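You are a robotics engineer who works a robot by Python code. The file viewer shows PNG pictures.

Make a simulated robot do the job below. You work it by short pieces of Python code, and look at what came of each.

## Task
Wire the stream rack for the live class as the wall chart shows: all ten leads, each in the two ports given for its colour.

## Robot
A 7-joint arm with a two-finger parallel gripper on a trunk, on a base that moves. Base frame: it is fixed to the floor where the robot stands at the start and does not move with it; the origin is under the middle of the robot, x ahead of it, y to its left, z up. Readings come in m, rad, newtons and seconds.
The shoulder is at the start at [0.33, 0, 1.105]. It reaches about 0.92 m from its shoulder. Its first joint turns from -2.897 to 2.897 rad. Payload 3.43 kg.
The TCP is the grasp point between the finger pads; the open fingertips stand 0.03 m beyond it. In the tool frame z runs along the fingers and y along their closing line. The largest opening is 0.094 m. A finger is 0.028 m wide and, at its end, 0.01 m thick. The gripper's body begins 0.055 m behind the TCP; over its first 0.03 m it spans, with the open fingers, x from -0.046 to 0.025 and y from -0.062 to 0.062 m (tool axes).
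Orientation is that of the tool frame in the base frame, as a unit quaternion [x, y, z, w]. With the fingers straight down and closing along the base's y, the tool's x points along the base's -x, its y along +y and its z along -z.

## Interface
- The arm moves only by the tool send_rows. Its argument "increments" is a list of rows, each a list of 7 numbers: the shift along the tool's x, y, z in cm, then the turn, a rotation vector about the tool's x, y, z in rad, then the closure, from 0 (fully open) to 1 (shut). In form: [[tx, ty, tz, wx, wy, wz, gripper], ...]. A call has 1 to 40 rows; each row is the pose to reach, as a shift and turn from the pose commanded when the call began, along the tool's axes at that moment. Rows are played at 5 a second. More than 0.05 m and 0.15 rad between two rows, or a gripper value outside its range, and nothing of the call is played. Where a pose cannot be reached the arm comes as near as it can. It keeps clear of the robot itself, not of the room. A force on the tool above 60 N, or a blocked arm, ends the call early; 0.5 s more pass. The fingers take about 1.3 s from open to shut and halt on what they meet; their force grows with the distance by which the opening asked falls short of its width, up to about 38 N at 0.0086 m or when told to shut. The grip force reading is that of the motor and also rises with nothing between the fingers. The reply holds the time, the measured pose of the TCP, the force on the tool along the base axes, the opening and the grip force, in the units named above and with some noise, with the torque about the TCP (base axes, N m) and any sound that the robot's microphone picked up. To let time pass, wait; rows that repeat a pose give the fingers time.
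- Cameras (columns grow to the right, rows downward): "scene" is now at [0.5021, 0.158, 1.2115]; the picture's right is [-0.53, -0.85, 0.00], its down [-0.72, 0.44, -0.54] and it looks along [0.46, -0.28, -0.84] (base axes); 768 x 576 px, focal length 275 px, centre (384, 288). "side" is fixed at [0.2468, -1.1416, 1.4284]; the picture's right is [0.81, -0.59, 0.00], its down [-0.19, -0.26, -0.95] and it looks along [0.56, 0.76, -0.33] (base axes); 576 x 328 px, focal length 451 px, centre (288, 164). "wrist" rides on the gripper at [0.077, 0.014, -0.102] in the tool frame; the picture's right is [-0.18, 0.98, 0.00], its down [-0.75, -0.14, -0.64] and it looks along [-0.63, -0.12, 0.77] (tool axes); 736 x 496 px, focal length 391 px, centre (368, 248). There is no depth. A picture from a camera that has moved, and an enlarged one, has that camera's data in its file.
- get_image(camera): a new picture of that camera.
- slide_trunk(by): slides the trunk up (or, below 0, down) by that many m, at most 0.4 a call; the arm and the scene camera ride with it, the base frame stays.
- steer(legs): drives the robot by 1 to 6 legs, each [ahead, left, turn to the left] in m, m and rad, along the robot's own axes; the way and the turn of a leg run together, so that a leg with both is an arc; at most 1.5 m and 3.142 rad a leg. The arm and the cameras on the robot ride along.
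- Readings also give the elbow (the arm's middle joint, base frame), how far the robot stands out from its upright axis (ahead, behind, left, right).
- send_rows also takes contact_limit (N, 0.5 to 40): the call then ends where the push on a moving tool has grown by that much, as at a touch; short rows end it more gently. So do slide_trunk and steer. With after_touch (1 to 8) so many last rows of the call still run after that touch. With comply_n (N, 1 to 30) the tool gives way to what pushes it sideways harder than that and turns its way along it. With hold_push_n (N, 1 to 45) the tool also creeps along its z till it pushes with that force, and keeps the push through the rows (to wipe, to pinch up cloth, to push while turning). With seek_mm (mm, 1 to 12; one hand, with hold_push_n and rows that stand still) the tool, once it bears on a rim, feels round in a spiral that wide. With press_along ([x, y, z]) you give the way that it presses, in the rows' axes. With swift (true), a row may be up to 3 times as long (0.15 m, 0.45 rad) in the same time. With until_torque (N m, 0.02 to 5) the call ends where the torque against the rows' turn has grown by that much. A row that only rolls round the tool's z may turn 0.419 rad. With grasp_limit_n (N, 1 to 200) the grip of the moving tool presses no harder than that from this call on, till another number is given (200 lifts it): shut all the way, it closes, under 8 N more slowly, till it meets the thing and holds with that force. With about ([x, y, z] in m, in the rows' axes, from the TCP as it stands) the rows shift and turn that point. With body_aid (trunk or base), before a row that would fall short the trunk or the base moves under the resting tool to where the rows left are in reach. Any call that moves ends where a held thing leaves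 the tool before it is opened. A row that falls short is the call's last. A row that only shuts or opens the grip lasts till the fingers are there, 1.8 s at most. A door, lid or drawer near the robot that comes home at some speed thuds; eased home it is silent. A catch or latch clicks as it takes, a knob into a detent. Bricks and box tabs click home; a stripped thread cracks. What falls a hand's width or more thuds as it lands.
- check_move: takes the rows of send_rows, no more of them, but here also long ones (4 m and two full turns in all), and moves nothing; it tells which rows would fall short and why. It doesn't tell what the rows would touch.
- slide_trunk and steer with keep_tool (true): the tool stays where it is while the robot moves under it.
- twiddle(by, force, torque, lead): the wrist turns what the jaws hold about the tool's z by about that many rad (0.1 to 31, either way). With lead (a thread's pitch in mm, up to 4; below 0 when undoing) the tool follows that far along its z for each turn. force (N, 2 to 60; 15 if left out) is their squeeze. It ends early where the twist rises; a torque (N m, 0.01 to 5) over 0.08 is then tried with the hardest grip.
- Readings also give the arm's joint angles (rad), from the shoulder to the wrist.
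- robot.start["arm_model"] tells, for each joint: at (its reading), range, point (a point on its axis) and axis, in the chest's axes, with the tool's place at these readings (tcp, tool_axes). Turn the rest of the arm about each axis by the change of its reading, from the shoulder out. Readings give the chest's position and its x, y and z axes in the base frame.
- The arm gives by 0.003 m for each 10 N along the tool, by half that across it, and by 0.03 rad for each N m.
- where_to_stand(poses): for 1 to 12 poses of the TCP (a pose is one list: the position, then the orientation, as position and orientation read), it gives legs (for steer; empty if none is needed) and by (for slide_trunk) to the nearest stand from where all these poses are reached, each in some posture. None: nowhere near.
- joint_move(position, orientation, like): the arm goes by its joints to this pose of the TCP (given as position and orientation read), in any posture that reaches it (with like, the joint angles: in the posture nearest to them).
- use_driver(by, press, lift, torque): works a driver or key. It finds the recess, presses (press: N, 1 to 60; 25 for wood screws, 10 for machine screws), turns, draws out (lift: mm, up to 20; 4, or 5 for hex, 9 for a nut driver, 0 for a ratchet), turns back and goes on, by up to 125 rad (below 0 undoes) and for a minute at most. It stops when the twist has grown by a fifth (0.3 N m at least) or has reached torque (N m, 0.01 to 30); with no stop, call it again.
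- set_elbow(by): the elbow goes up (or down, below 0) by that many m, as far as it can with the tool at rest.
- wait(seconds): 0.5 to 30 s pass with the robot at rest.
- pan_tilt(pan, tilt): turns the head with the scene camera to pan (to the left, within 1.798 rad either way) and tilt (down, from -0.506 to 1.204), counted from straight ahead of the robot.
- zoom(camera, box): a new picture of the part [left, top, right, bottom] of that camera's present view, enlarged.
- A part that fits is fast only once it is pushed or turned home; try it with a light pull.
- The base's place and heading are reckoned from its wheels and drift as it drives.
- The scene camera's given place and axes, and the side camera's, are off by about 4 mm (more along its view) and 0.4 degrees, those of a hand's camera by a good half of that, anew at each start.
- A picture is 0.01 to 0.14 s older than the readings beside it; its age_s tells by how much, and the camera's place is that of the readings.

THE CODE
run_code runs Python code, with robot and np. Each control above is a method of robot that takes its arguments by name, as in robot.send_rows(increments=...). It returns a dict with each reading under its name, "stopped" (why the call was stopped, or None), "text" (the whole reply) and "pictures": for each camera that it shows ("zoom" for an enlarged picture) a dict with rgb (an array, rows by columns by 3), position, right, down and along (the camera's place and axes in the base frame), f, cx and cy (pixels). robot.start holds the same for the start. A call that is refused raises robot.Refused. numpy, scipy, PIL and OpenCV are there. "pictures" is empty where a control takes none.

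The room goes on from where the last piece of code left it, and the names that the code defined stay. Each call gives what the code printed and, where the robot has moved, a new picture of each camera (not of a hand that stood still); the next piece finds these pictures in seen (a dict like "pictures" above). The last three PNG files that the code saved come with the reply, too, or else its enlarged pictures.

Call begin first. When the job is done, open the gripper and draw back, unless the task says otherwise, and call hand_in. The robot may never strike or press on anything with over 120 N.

Request:
begin()

```text
The code runs in /workdir/runs/start0.
clock: 0.0
position: [0.652, 0.0594, 1.075]
orientation: [0.0, 1.0, 0.0, 0.0]
contact_force: [-0.4, -0.2, -0.3]
moment: [0.04, 0.01, -0.01]
gripper_width: 0.094
grasp_force: 0.0
joint angles: [0.833, 1.625, -0.932, 2.431, 2.117, -1.925, 1.717]
elbow: [0.5985, -0.2531, 1.1494]
trunk travel left (down, up): [-0.3, 0.31]
robot x, y, heading: [0.0011, 0.0011, -0.0]
stands out: [0.698, 0.45, 0.29, 0.332]
chest position: [0.33, -0.0002, 1.1042]
chest axes: [[1.0, 0.0, -0.0002], [0.0, 1.0, 0.0], [0.0002, 0.0, 1.0]]
head pan, tilt: [-0.553, 0.998]
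at 0 s; pictures: scene, wrist, side
```

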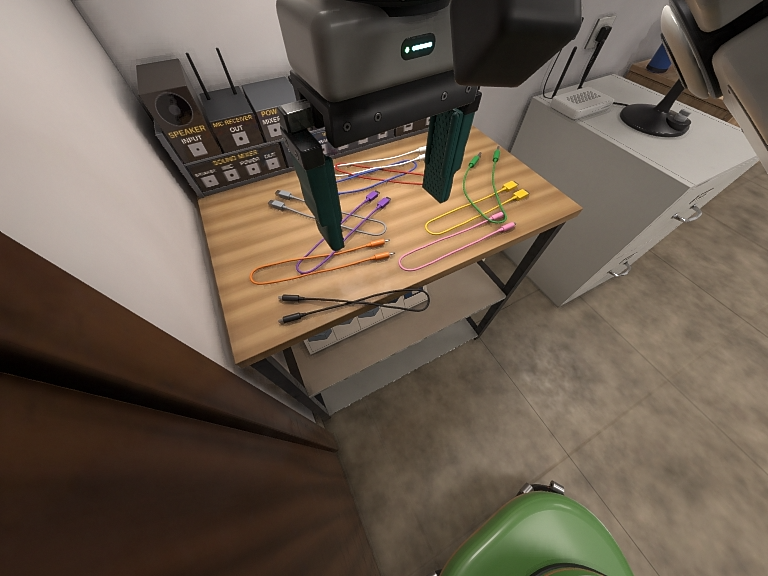

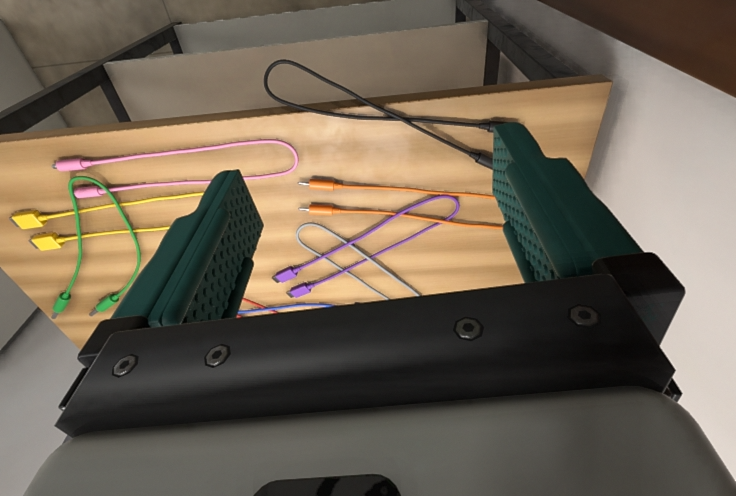

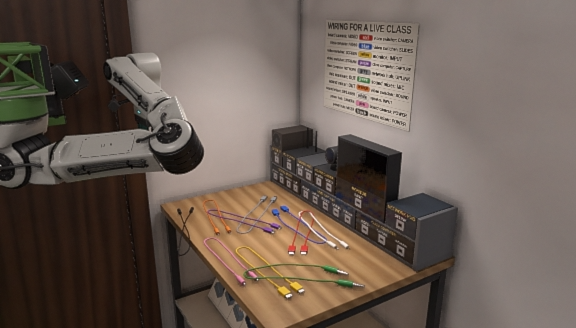

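```python
import numpy as np, json
from PIL import Image
print(robot.start.keys())
print(robot.start['arm_model'])
r=robot.zoom(camera='side',box=[315,10,430,135])
print(r['text'])
r=robot.zoom(camera='side',box=[260,120,460,280])
r=robot.zoom(camera='side',box=[160,180,380,310])
for c,p in robot.start['pictures'].items():
    print(c,{k:v for k,v in p.items() if k!='rgb'})
```

```text
dict_keys(['stopped', 'text', 'clock', 'position', 'orientation', 'contact_force', 'moment', 'gripper_width', 'grasp_force', 'joint angles', 'elbow', 'trunk travel left (down, up)', 'robot x, y, heading', 'stands out', 'chest position', 'chest axes', 'head pan, tilt', 'pictures', 'arm_model'])
{'at': [0.832, 1.6249, -0.93201, 2.43194, 2.11708, -1.9244, 1.71723], 'range': [[-2.86234, 2.86234], [-1.15192, 2.16421], [-2.56563, 2.56563], [0.03491, 2.56563], [-2.86234, 2.86234], [-2.00713, 2.00713], [-3.00197, 3.00197]], 'point': [[-0.0002, 0.0, 0.1003], [-0.0002, 0.0, 0.0003], [0.0746, -0.0822, 0.0063], [0.2707, -0.2527, 0.0427], [0.2889, -0.157, 0.0975], [0.3221, 0.0601, 0.1751], [0.3221, 0.0601, 0.1051]], 'axis': [[0.0002, 0.0, -1.0], [-0.7393, -0.6734, -0.0001], [0.6724, -0.7382, 0.0542], [-0.4701, -0.3693, 0.8016], [-0.1375, 0.9278, 0.3468], [0.9892, 0.1467, -0.0004], [-0.0005, 0.0005, -1.0]], 'slides': [False, False, False, False, False, False, False], 'tcp': [0.322, 0.0602, -0.0299], 'tool_axes': [[-1.0, -0.0009, 0.0005], [-0.0009, 1.0, 0.0005], [-0.0005, 0.0005, -1.0]]}
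2.62 times; it has an f, cx and cy of its own
scene {'position': array([0.5021, 0.158 , 1.2115]), 'right': array([-5.260e-01, -8.505e-01,  1.000e-04]), 'down': array([-0.7152,  0.4423, -0.5411]), 'along': array([ 0.4602, -0.2847, -0.8409]), 'f': 274.9, 'cx': 384.0, 'cy': 288.0, 'age_s': 0.088}
wrist {'position': array([0.575 , 0.0736, 1.1758]), 'right': array([0.1839, 0.983 , 0.0012]), 'down': array([ 0.7535, -0.1417,  0.642 ]), 'along': array([ 0.6313, -0.1171, -0.7667]), 'f': 390.8, 'cx': 368.0, 'cy': 248.0, 'age_s': 0.114}
side {'position': array([ 0.2468, -1.1416,  1.4284]), 'right': array([ 0.8059, -0.592 ,  0.    ]), 'down': array([-0.1929, -0.2627, -0.9454]), 'along': array([ 0.5597,  0.7619, -0.3259]), 'f': 450.6, 'cx': 288.0, 'cy': 164.0, 'age_s': 0.089}
at 0 s; pictures: 002_zoom.png, 003_zoom.png, 004_zoom.png
```

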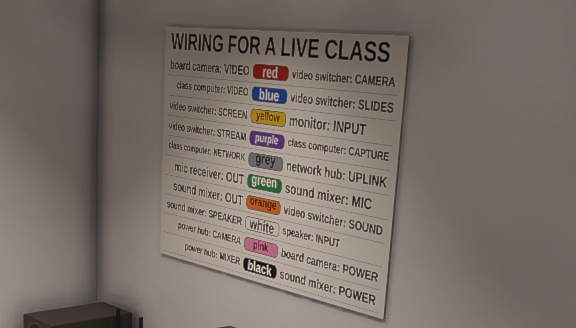

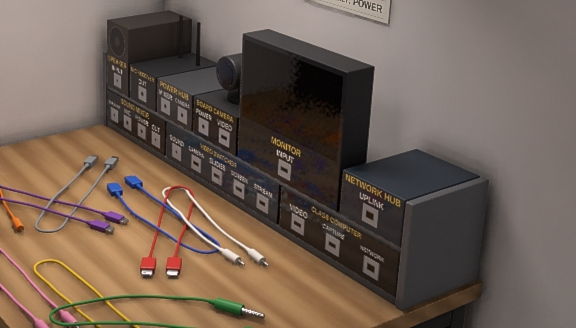

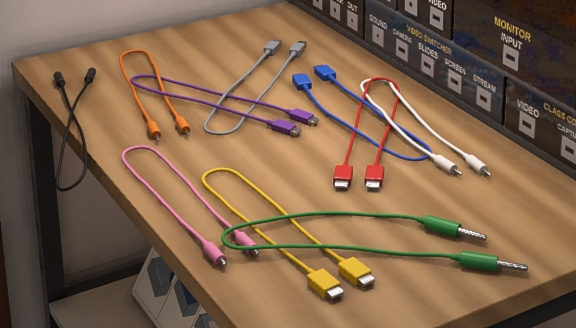

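```python
import time, os
print(os.getcwd(), os.listdir('.'))
r=robot.zoom(camera='side',box=[320,25,425,85])
r=robot.zoom(camera='side',box=[320,72,425,132])
r=robot.zoom(camera='scene',box=[130,40,330,190])
print(r['pictures']['zoom']['rgb'].shape)
help(robot.send_rows)
```

```text
/workdir/runs/start0 ['now.json', '.link', '.new', '.mark', '.shown', 'printed.txt', 'pics']
(576, 768, 3)
Help on function call in module __main__:

call(**given)
at 0 s; pictures: 005_zoom.png, 006_zoom.png, 007_zoom.png
```

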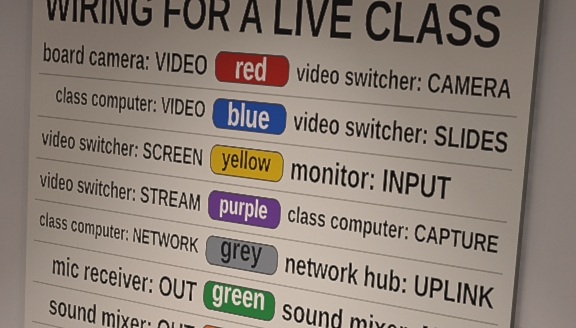

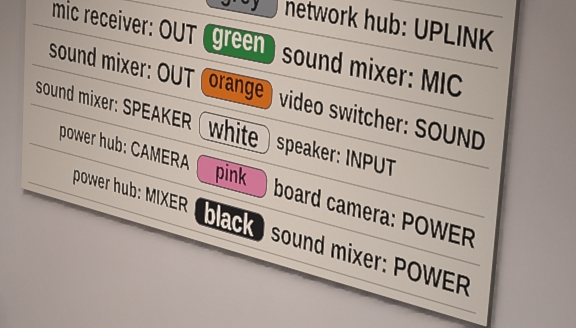

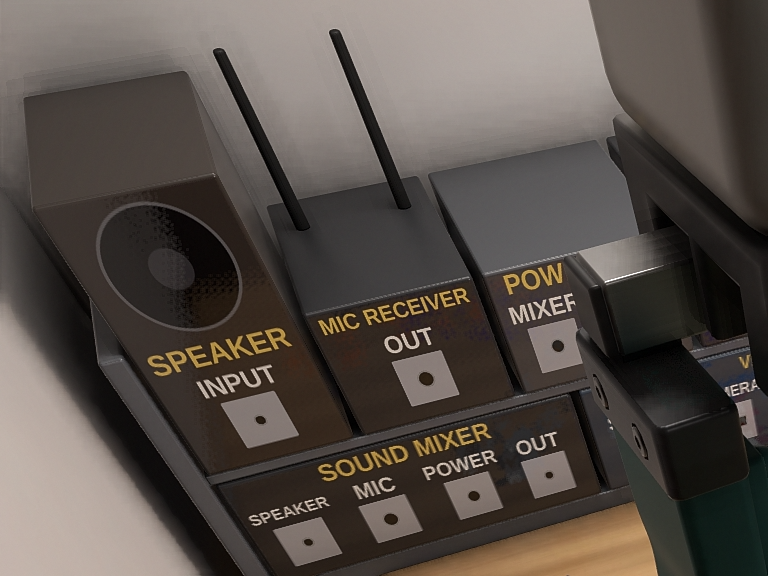

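```python
lib = r'''
import numpy as np, cv2, json, pickle
from PIL import Image, ImageDraw
from scipy.spatial.transform import Rotation as Rot
np.set_printoptions(precision=4, suppress=True, linewidth=150)
def ray(p,u,v):
    d=np.array(p['along'])+np.array(p['right'])*(u-p['cx'])/p['f']+np.array(p['down'])*(v-p['cy'])/p['f']
    return np.array(p['position']), d/np.linalg.norm(d)
def proj(p,X):
    d=np.asarray(X)-np.array(p['position'])
    z=d@np.array(p['along'])
    return np.stack([p['cx']+p['f']*(d@np.array(p['right']))/z, p['cy']+p['f']*(d@np.array(p['down']))/z],-1)
def tri(obs):
    A=np.zeros((3,3));b=np.zeros(3)
    for p,u,v in obs:
        o,d=ray(p,u,v);M=np.eye(3)-np.outer(d,d);A+=M;b+=M@o
    X=np.linalg.solve(A,b)
    res=[np.linalg.norm(np.cross(X-ray(p,u,v)[0],ray(p,u,v)[1])) for p,u,v in obs]
    return X,np.array(res)
def onplane(p,u,v,n,c):
    o,d=ray(p,u,v);n=np.array(n,float);t=(c-n@o)/(n@d);return o+t*d
def onz(p,u,v,z): return onplane(p,u,v,[0,0,1],z)
def save(rgb,name): Image.fromarray(np.asarray(rgb).astype(np.uint8)).save(name)
'''
open('lib0.py','w').write(lib); exec(lib)
P0=robot.start['pictures']
sc,sd,wr=P0['scene'],P0['side'],P0['wrist']
print('front left', tri([(sc,236,365),(sd,161,204),(wr,612,81)]))
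print('spk top front left', tri([(sc,130+32/3.84,40+205/3.84),(sd,260+107/2.88,120+19/2.88-0)]))
print('orange', tri([(sc,384,256),(sd,160+156/2.62,180+134/2.62),(wr,310,183)]))
print('green', tri([(sc,496,153),(wr,62,300)]))
print('yellow', tri([(sc,520,194),(wr,26,220)]))
print(robot.start['text'])
```

```text
front left (array([0.7396, 0.2862, 0.7806]), array([0.0018, 0.0048, 0.0032]))
spk top front left (array([1.3112, 0.25  , 0.9684]), array([0.0141, 0.0141]))
orange (array([ 0.7983, -0.0305,  0.7864]), array([0.0047, 0.0079, 0.0094]))
green (array([ 0.7506, -0.1961,  0.972 ]), array([0.0006, 0.0006]))
yellow (array([ 0.7262, -0.2757,  0.8807]), array([0.0011, 0.0011]))
clock: 0.0
position: [0.652, 0.0594, 1.075]
orientation: [0.0, 1.0, 0.0, 0.0]
contact_force: [-0.4, -0.2, -0.3]
moment: [0.04, 0.01, -0.01]
gripper_width: 0.094
grasp_force: 0.0
joint angles: [0.833, 1.625, -0.932, 2.431, 2.117, -1.925, 1.717]
elbow: [0.5985, -0.2531, 1.1494]
trunk travel left (down, up): [-0.3, 0.31]
robot x, y, heading: [0.0011, 0.0011, -0.0]
stands out: [0.698, 0.45, 0.29, 0.332]
chest position: [0.33, -0.0002, 1.1042]
chest axes: [[1.0, 0.0, -0.0002], [0.0, 1.0, 0.0], [0.0002, 0.0, 1.0]]
head pan, tilt: [-0.553, 0.998]
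at 0 s; pictures: none, as the robot has not moved
```

```python
lib = r'''
def ortho(p,z,xr=(0.65,1.4),yr=(-0.6,0.4),s=1000,grid=True):
    xs=np.arange(xr[1],xr[0],-1/s); ys=np.arange(yr[1],yr[0],-1/s)
    X,Y=np.meshgrid(xs,ys,indexing='ij')
    uv=proj(p,np.stack([X,Y,np.full_like(X,z)],-1)).astype(np.float32)
    im=cv2.remap(np.ascontiguousarray(p['rgb']),uv[...,0]-0.5,uv[...,1]-0.5,cv2.INTER_CUBIC)
    if grid:
        for x in np.arange(np.ceil(xr[0]*20)/20,xr[1],0.05):
            r=int(round((xr[1]-x)*s)); cv2.line(im,(0,r),(12,r),(0,255,255),1); cv2.putText(im,'%.2f'%x,(14,r+4),0,0.4,(0,255,255),1)
        for y in np.arange(np.ceil(yr[0]*20)/20,yr[1],0.05):
            c=int(round((yr[1]-y)*s)); cv2.line(im,(c,0),(c,12),(0,255,255),1); cv2.putText(im,'%.2f'%y,(c-16,24),0,0.4,(0,255,255),1)
    return im
'''
open('lib1.py','w').write(lib); exec(lib)
save(ortho(sc,0.78),'a.png'); save(ortho(sd,0.78),'b.png')
```

```text
at 0 s; pictures: a.png, b.png
```

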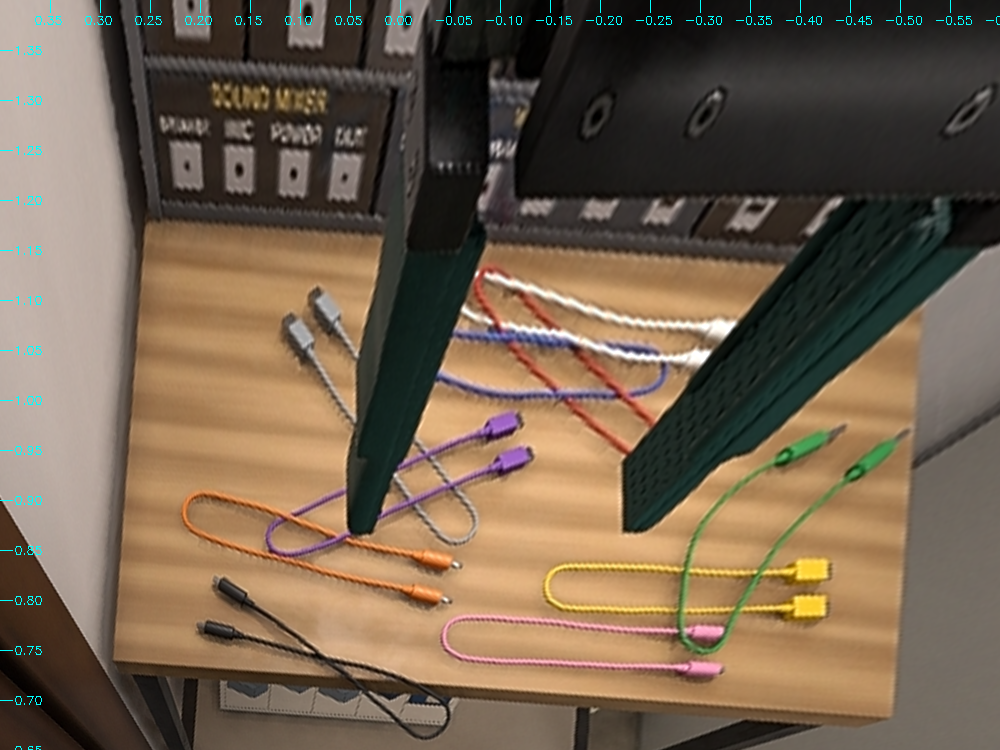

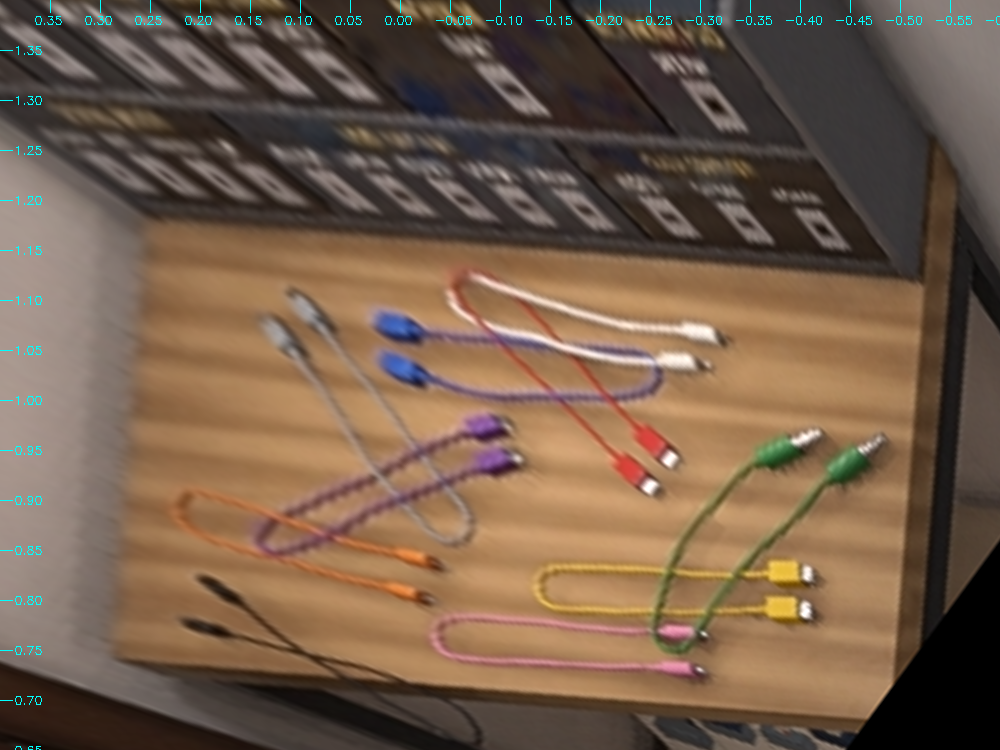

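```python
r=robot.steer(legs=[[0,-0.11,0],[0,0,-0.073],[0.15,0,0]])
print(r['text'])
r=robot.pan_tilt(pan=-0.3,tilt=0.8)
print(r['text'])
```

```text
clock: 3.4
position: [0.8083, -0.1126, 1.074]
orientation: [0.038, 0.999, 0.0, 0.0]
contact_force: [0.0, 0.0, 0.7]
moment: [0.03, 0.0, 0.0]
gripper_width: 0.094
grasp_force: 0.1
joint angles: [0.833, 1.625, -0.932, 2.433, 2.117, -1.925, 1.717]
elbow: [0.7342, -0.4228, 1.1479]
trunk travel left (down, up): [-0.3, 0.31]
robot x, y, heading: [0.1557, -0.123, -0.079]
stands out: [0.698, 0.45, 0.311, 0.332]
chest position: [0.4826, -0.1483, 1.1053]
chest axes: [[0.997, -0.0776, -0.0002], [0.0776, 0.997, 0.0], [0.0002, 0.0, 1.0]]
head pan, tilt: [-0.553, 0.998]
clock: 4.6
position: [0.8069, -0.1146, 1.074]
orientation: [0.038, 0.999, 0.0, 0.0]
contact_force: [-1.0, -0.1, 1.2]
moment: [-0.02, -0.02, 0.02]
gripper_width: 0.094
grasp_force: 0.1
joint angles: [0.833, 1.625, -0.932, 2.433, 2.117, -1.923, 1.717]
elbow: [0.7331, -0.4196, 1.1498]
trunk travel left (down, up): [-0.3, 0.31]
robot x, y, heading: [0.1552, -0.123, -0.079]
stands out: [0.698, 0.45, 0.311, 0.332]
chest position: [0.4821, -0.1483, 1.1053]
chest axes: [[0.997, -0.0776, -0.0002], [0.0776, 0.997, 0.0], [0.0002, 0.0, 1.0]]
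head pan, tilt: [-0.3, 0.799]
at 5 s; pictures: scene, wrist, side
```

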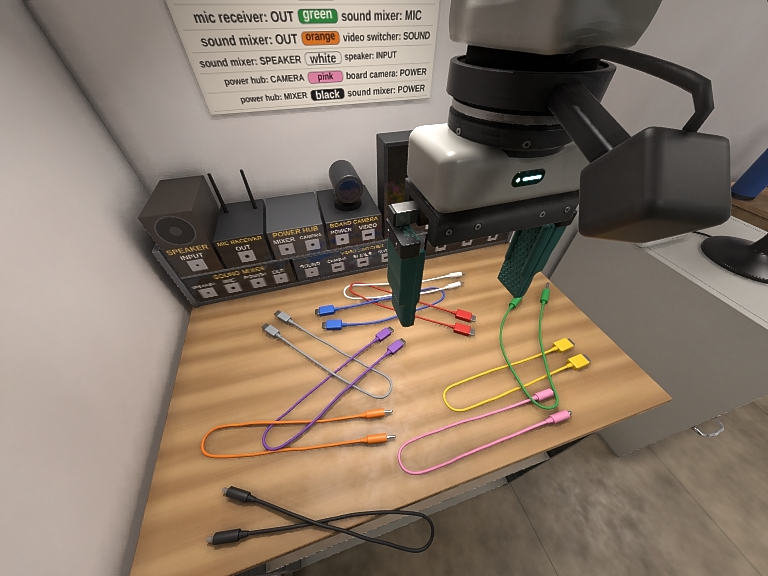

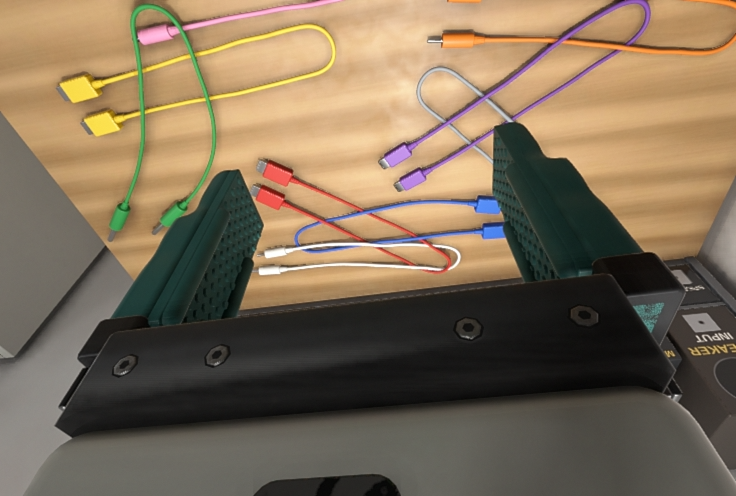

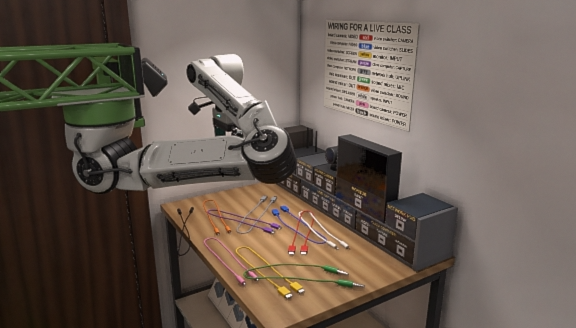

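```python
t=time.time()
L=[]
for i in range(12):
    r=robot.wait(seconds=0.5); L.append(np.r_[r['position'],r['orientation'],r['contact_force'],r['robot x, y, heading']])
print(time.time()-t); L=np.array(L); print(L.mean(0),L.std(0))
t=time.time()
g=[robot.get_image(camera='wrist') for i in range(6)]
print(time.time()-t, g[0].keys())
for a in g: print(a['pictures']['wrist']['position'],a['pictures']['wrist']['along'],a.get('position'))
t=time.time()
r=robot.zoom(camera='scene',box=[300,240,500,390])
r=robot.zoom(camera='wrist',box=[230,130,530,330])
r=robot.zoom(camera='scene',box=[440,270,640,440])
print(time.time()-t)
```

```text
4.928276777267456
[ 0.807  -0.1146  1.074   0.038   0.999   0.      0.      0.125   0.0583 -0.0167  0.1552 -0.123  -0.079 ] [0.     0.     0.     0.     0.     0.     0.     0.4952 0.6551 0.5096 0.     0.     0.    ]
5.055767774581909 dict_keys(['stopped', 'text', 'taken', 'pictures'])
[ 0.7321 -0.0915  1.1767] [ 0.6201 -0.1645 -0.7671] None
[ 0.7321 -0.0915  1.1767] [ 0.6201 -0.1645 -0.7671] None
[ 0.7321 -0.0915  1.1767] [ 0.6201 -0.1645 -0.7671] None
[ 0.7321 -0.0915  1.1767] [ 0.6201 -0.1645 -0.7671] None
[ 0.7321 -0.0915  1.1767] [ 0.6201 -0.1645 -0.7671] None
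[ 0.7321 -0.0915  1.1767] [ 0.6201 -0.1645 -0.7671] None
2.5514988899230957
at 11 s; pictures: scene, wrist, side, 029_zoom.png, 030_zoom.png, 031_zoom.png
```

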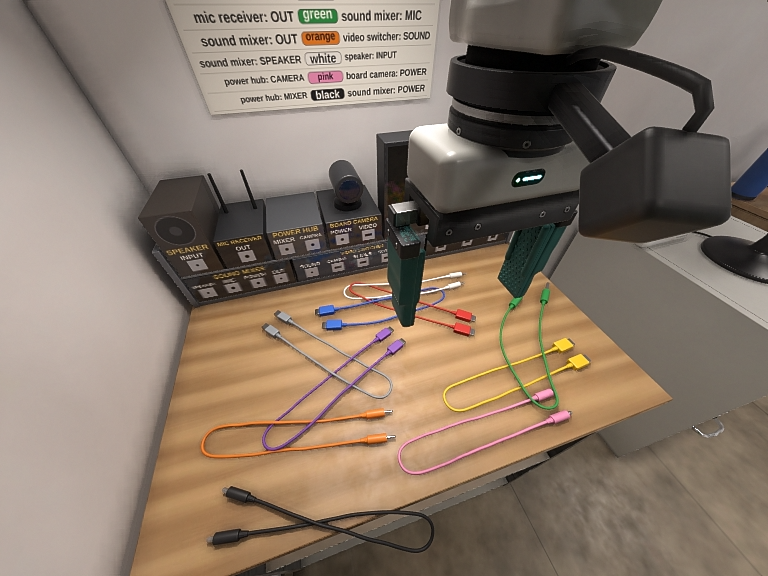

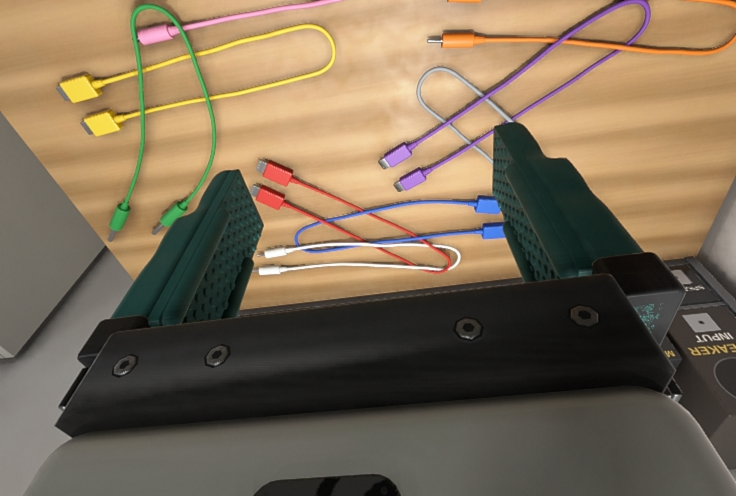

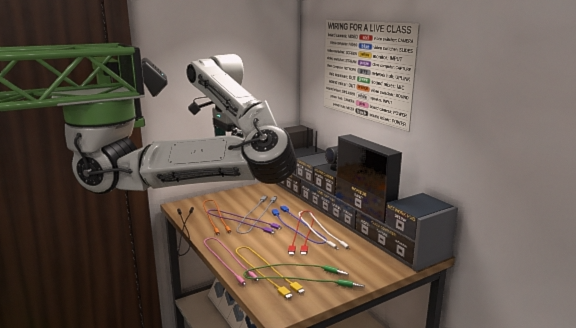

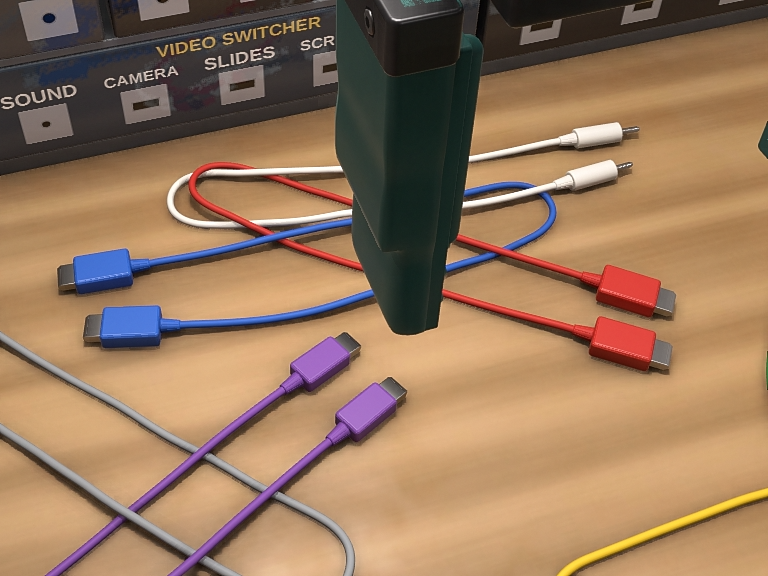

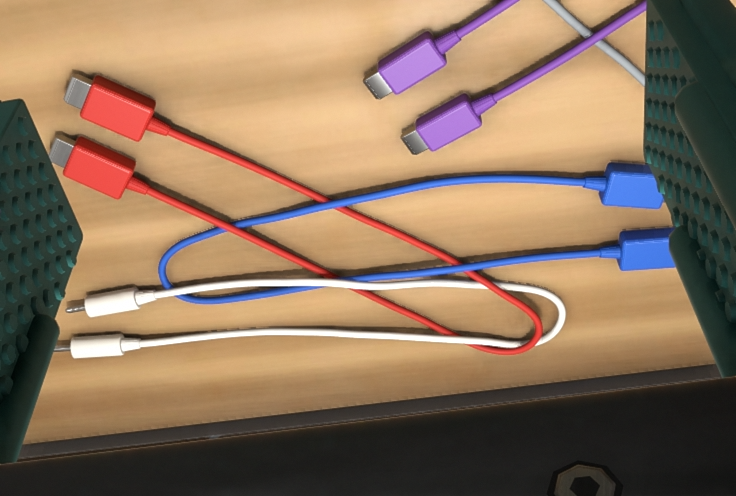

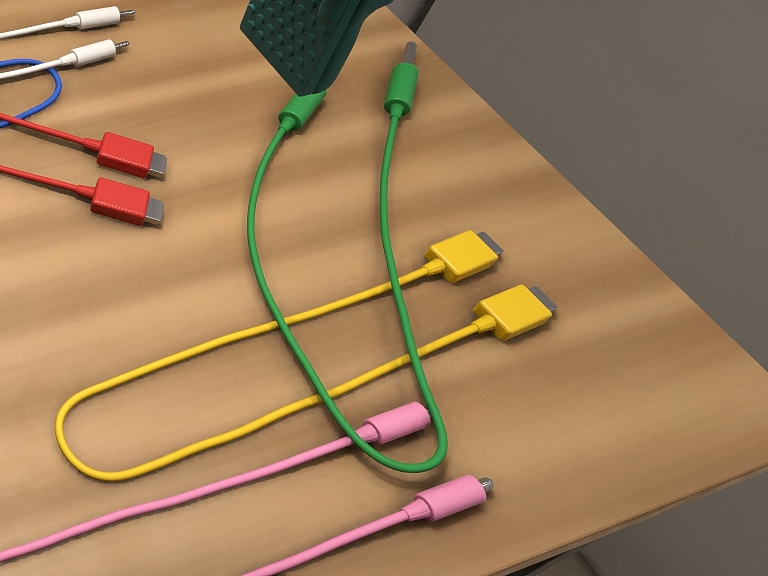

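```python
lib = r'''
S={'r':None,'grip':0.0}
YAW=-0.074
def upd(r):
    if 'position' in r: S['r']=r
    return r
def pose():
    r=S['r']; return np.array(r['position'],float), Rot.from_quat(r['orientation']).as_matrix()
def Rz(a): return Rot.from_euler('z',a).as_matrix()
def Rtool(psi,th):
    a=np.array([np.cos(psi),np.sin(psi),0]);zz=np.array([0,0,1.])
    z=a*np.sin(th)-zz*np.cos(th); y=np.array([-np.sin(psi),np.cos(psi),0]); x=np.cross(y,z)
    return np.stack([x,y,z],1)
def gw(w): return float(np.clip(1-w/0.094,0,1))
def mkrows(p0,R0,pts,g):
    return [[*((R0.T@(p-p0))*100).tolist(),*Rot.from_matrix(R0.T@R).as_rotvec().tolist(),float(g)] for p,R in pts]
def interp(p0,R0,way,v,w):
    pts=[];pa,Ra=p0,R0
    for pb,Rb in way:
        pb=np.asarray(pb,float)
        rv=Rot.from_matrix(Ra.T@Rb).as_rotvec()
        n=int(max(1,np.ceil(np.linalg.norm(pb-pa)/(v/5)-1e-6),np.ceil(np.linalg.norm(rv)/(w/5)-1e-6)))
        for i in range(1,n+1):
            s=i/n; pts.append((pa+(pb-pa)*s,Ra@Rot.from_rotvec(rv*s).as_matrix()))
        pa,Ra=pb,Rb
    return pts
def brief(r=None):
    r=r or S['r']
    extra=[l for l in r['text'].split('\n') if not any(l.startswith(k) for k in ['clock','position','orientation','contact_force','moment','gripper_width','grasp_force','joint angles','elbow','trunk travel','robot x','stands out','chest ','head pan'])]
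    print('p',np.array(r['position']),'F',r['contact_force'],'M',r['moment'],'w',r['gripper_width'],'gf',r['grasp_force'],'q',np.round(r['joint angles'],2),'stop',r['stopped'],' | '.join(extra))
def path(way,g=None,v=0.12,w=0.5,**kw):
    if g is None: g=S['grip']
    S['grip']=g
    p0,R0=pose(); pts=interp(p0,R0,way,v,w)
    while pts:
        n=0
        while n<min(40,len(pts)) and np.linalg.norm(Rot.from_matrix(R0.T@pts[n][1]).as_rotvec())<2.8 : n+=1
        ch,pts=pts[:n],pts[n:]
        r=upd(robot.send_rows(increments=mkrows(p0,R0,ch,g),**kw))
        if r['stopped']: break
        p0,R0=ch[-1]
    return r
def go(p,R=None,g=None,**kw):
    if R is None: R=pose()[1]
    return path([(np.asarray(p,float),R)],g,**kw)
def rel(d,g=None,**kw):
    p,R=pose(); return go(p+np.asarray(d,float),R,g,**kw)
def grip(g,n=1,**kw):
    S['grip']=g
    return upd(robot.send_rows(increments=[[0,0,0,0,0,0,float(g)]]*n,**kw))
def check(way,v=0.2,w=0.7):
    p0,R0=pose(); pts=interp(p0,R0,way,v,w)
    if len(pts)>40: pts=[pts[int(i)] for i in np.linspace(0,len(pts)-1,40).round()]
    return robot.check_move(increments=mkrows(p0,R0,pts,S['grip']))['text']
def img(c): return robot.get_image(camera=c)['pictures'][c]
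def zoom(c,box): return robot.zoom(camera=c,box=[float(b) for b in box])['pictures']['zoom']
SIZE={'scene':(768,576),'wrist':(736,496),'side':(576,328)}
def zoomuv(c,u,v,k):
    W,H=SIZE[c];w,h=W/k/2,H/k/2
    u=np.clip(u,w,W-w);v=np.clip(v,h,H-h)
    return zoom(c,[u-w,v-h,u+w,v+h])
'''
open('lib2.py','w').write(lib); exec(lib)
upd(robot.wait(seconds=0.5))
RT=Rz(YAW)
for y in [0.2,-0.1,-0.4]:
    p=np.array([1.05+0.074*y,y,0.87]);
    print(check([(p,Rtool(YAW,np.radians(35)))]))
```

```text
every row is in reach
every row is in reach
every row is in reach
at 11 s; pictures: scene, wrist, side
```

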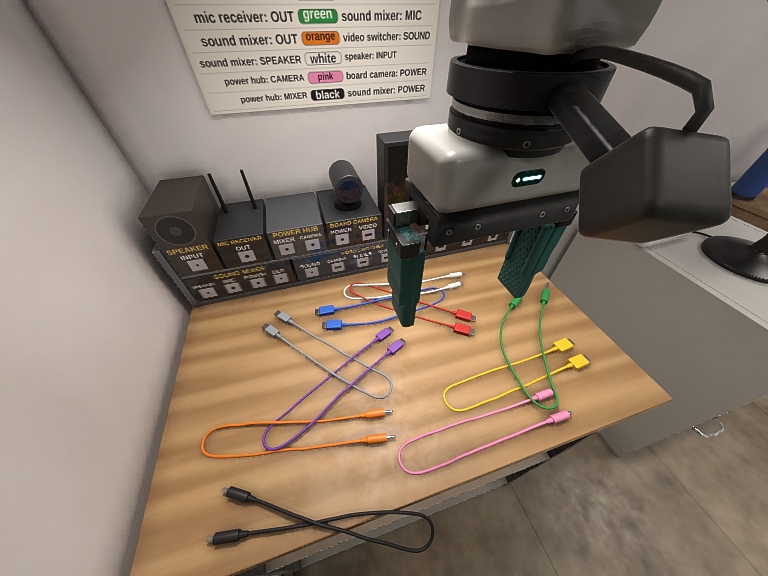

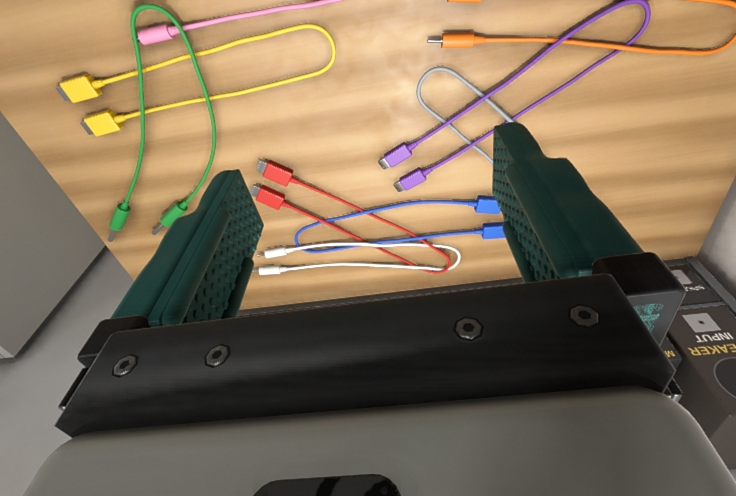

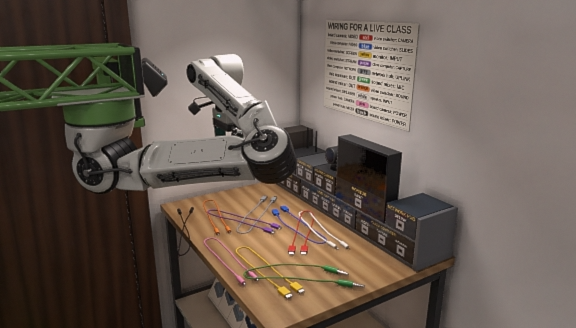

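```python
t=time.time()
r=go([1.02,-0.1,0.89],Rtool(YAW,np.radians(35)));brief()
print(time.time()-t, r['pictures'].keys())
```

```text
p [ 1.0202 -0.0987  0.889 ] F [0.0, -0.8, -0.3] M [-0.01, 0.0, 0.0] w 0.094 gf 0.1 q [ 0.77  1.42 -1.74  2.21  0.74 -1.46  1.5 ] stop None joints allow a turn about the tool's z of: [3.665, -2.618]
2.1993086338043213 dict_keys([])
at 15 s; pictures: scene, wrist, side
```

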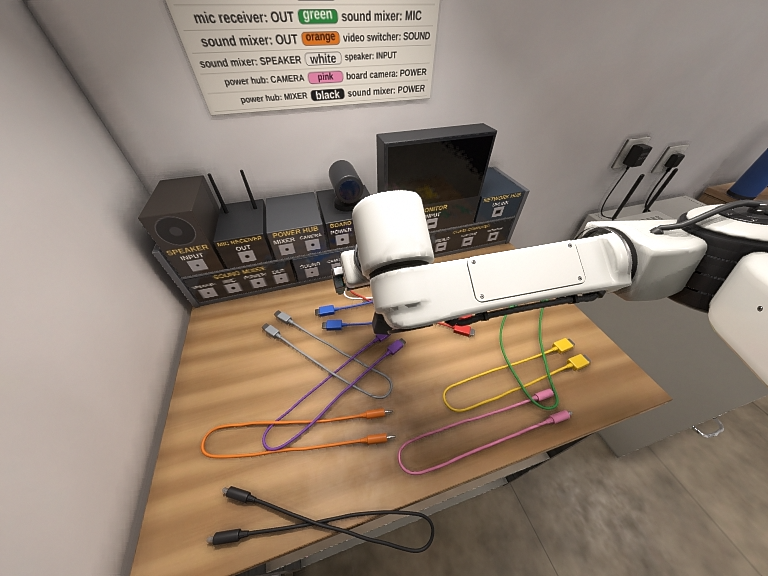

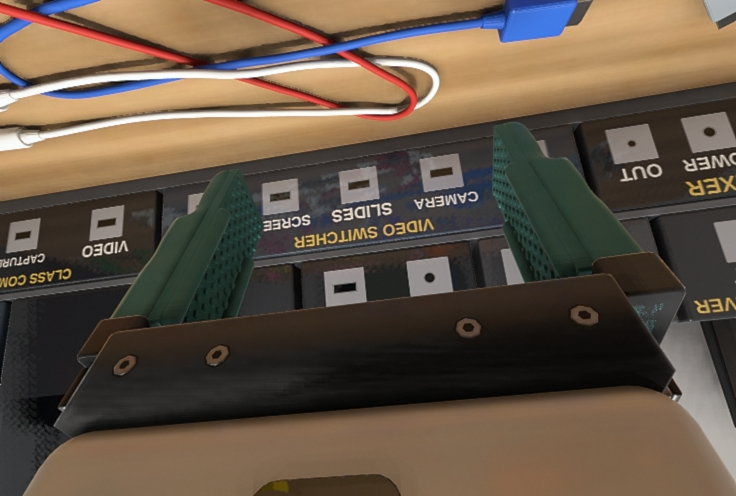

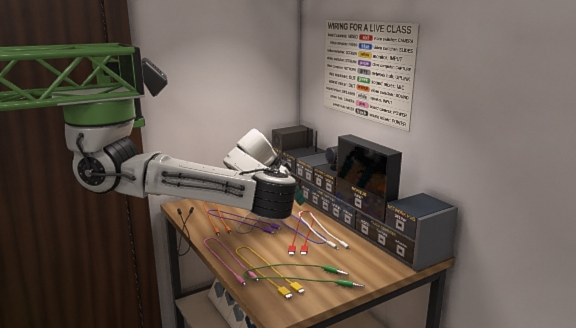

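```python
def T2B(x,y,z): return RT@np.array([x,y,z])
def B2T(p): return np.asarray(p)@RT
print(B2T(pose()[0]))
SUR=[]
def snap():
    r=upd(robot.wait(seconds=0.5)); p=img('wrist'); p['tcp']=pose(); return p
t=time.time()
for y,x,z,th,dy in [(0.22,1.03,0.89,40,0.15),(0.15,1.06,0.86,35,0),(0.08,1.02,0.91,45,-0.1),(0.0,1.06,0.87,40,0.1),(-0.08,1.03,0.92,45,0),(-0.16,1.06,0.86,35,-0.1),(-0.24,1.02,0.90,45,0.1),(-0.32,1.06,0.87,40,-0.1)]:
    r=go(T2B(x,y,z),Rtool(YAW+dy*0,np.radians(th))) if y>0.2 else go(T2B(x,y,z),Rtool(YAW+dy,np.radians(th)))
    brief()
    SUR.append(snap())
print(time.time()-t)
def rot180(a): return np.ascontiguousarray(a[::-1,::-1])
save(np.vstack([np.hstack([rot180(SUR[i]['rgb']),rot180(SUR[i+1]['rgb'])]) for i in (0,2)]),'a.png')
save(np.vstack([np.hstack([rot180(SUR[i]['rgb']),rot180(SUR[i+1]['rgb'])]) for i in (4,6)]),'b.png')
```

```text
[ 1.0247 -0.023   0.889 ]
p [1.047  0.1414 0.8951] F [-0.3, -0.2, 0.0] M [0.01, 0.01, 0.01] w 0.094 gf 0.1 q [ 0.12  1.42 -1.69  1.8   0.7  -1.6   1.73] stop None joints allow a turn about the tool's z of: [2.443, -4.014]
p [1.0674 0.072  0.8586] F [-0.1, 0.7, 0.5] M [-0.01, -0.02, -0.04] w 0.094 gf 0.0 q [ 0.28  1.38 -1.73  1.83  0.73 -1.49  1.63] stop None joints allow a turn about the tool's z of: [2.443, -5.236]
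p [1.021  0.0057 0.9058] F [0.6, -0.9, 0.6] M [-0.01, -0.01, -0.01] w 0.094 gf 0.1 q [ 0.47  1.43 -1.77  2.15  0.57 -1.67  1.79] stop None joints allow a turn about the tool's z of: [2.443, -2.618]
p [ 1.0568 -0.077   0.873 ] F [-0.3, -0.4, -0.3] M [0.0, 0.01, 0.01] w 0.094 gf 0.1 q [ 0.71  1.42 -1.82  2.09  0.61 -1.3   1.46] stop None joints allow a turn about the tool's z of: [2.618, -2.443]
p [ 1.0206 -0.1569  0.9214] F [-0.3, 0.0, -0.4] M [0.0, -0.01, -0.02] w 0.094 gf 0.0 q [ 0.93  1.48 -1.79  2.29  0.58 -1.36  1.5 ] stop None joints allow a turn about the tool's z of: [3.84, -1.92]
p [ 1.0481 -0.2366  0.858 ] F [0.5, -0.1, -0.5] M [0.03, 0.0, 0.0] w 0.094 gf 0.0 q [ 1.    1.46 -1.83  2.09  0.74 -1.22  1.37] stop None joints allow a turn about the tool's z of: [2.793, -2.618]
p [ 0.9961 -0.3169  0.8994] F [-0.3, -0.1, 0.2] M [0.05, 0.01, 0.02] w 0.094 gf 0.2 q [ 1.36  1.49 -1.84  2.25  0.64 -0.94  1.1 ] stop None joints allow a turn about the tool's z of: [2.967, -2.443]
p [ 1.0333 -0.3974  0.8695] F [-0.8, -0.3, -0.3] M [0.04, 0.0, 0.0] w 0.094 gf 0.0 q [ 1.3   1.5  -1.84  2.    0.76 -0.94  1.09] stop None joints allow a turn about the tool's z of: [4.712, -5.236]
26.994924306869507
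at 31 s; pictures: scene, wrist, side, a.png, b.png
```

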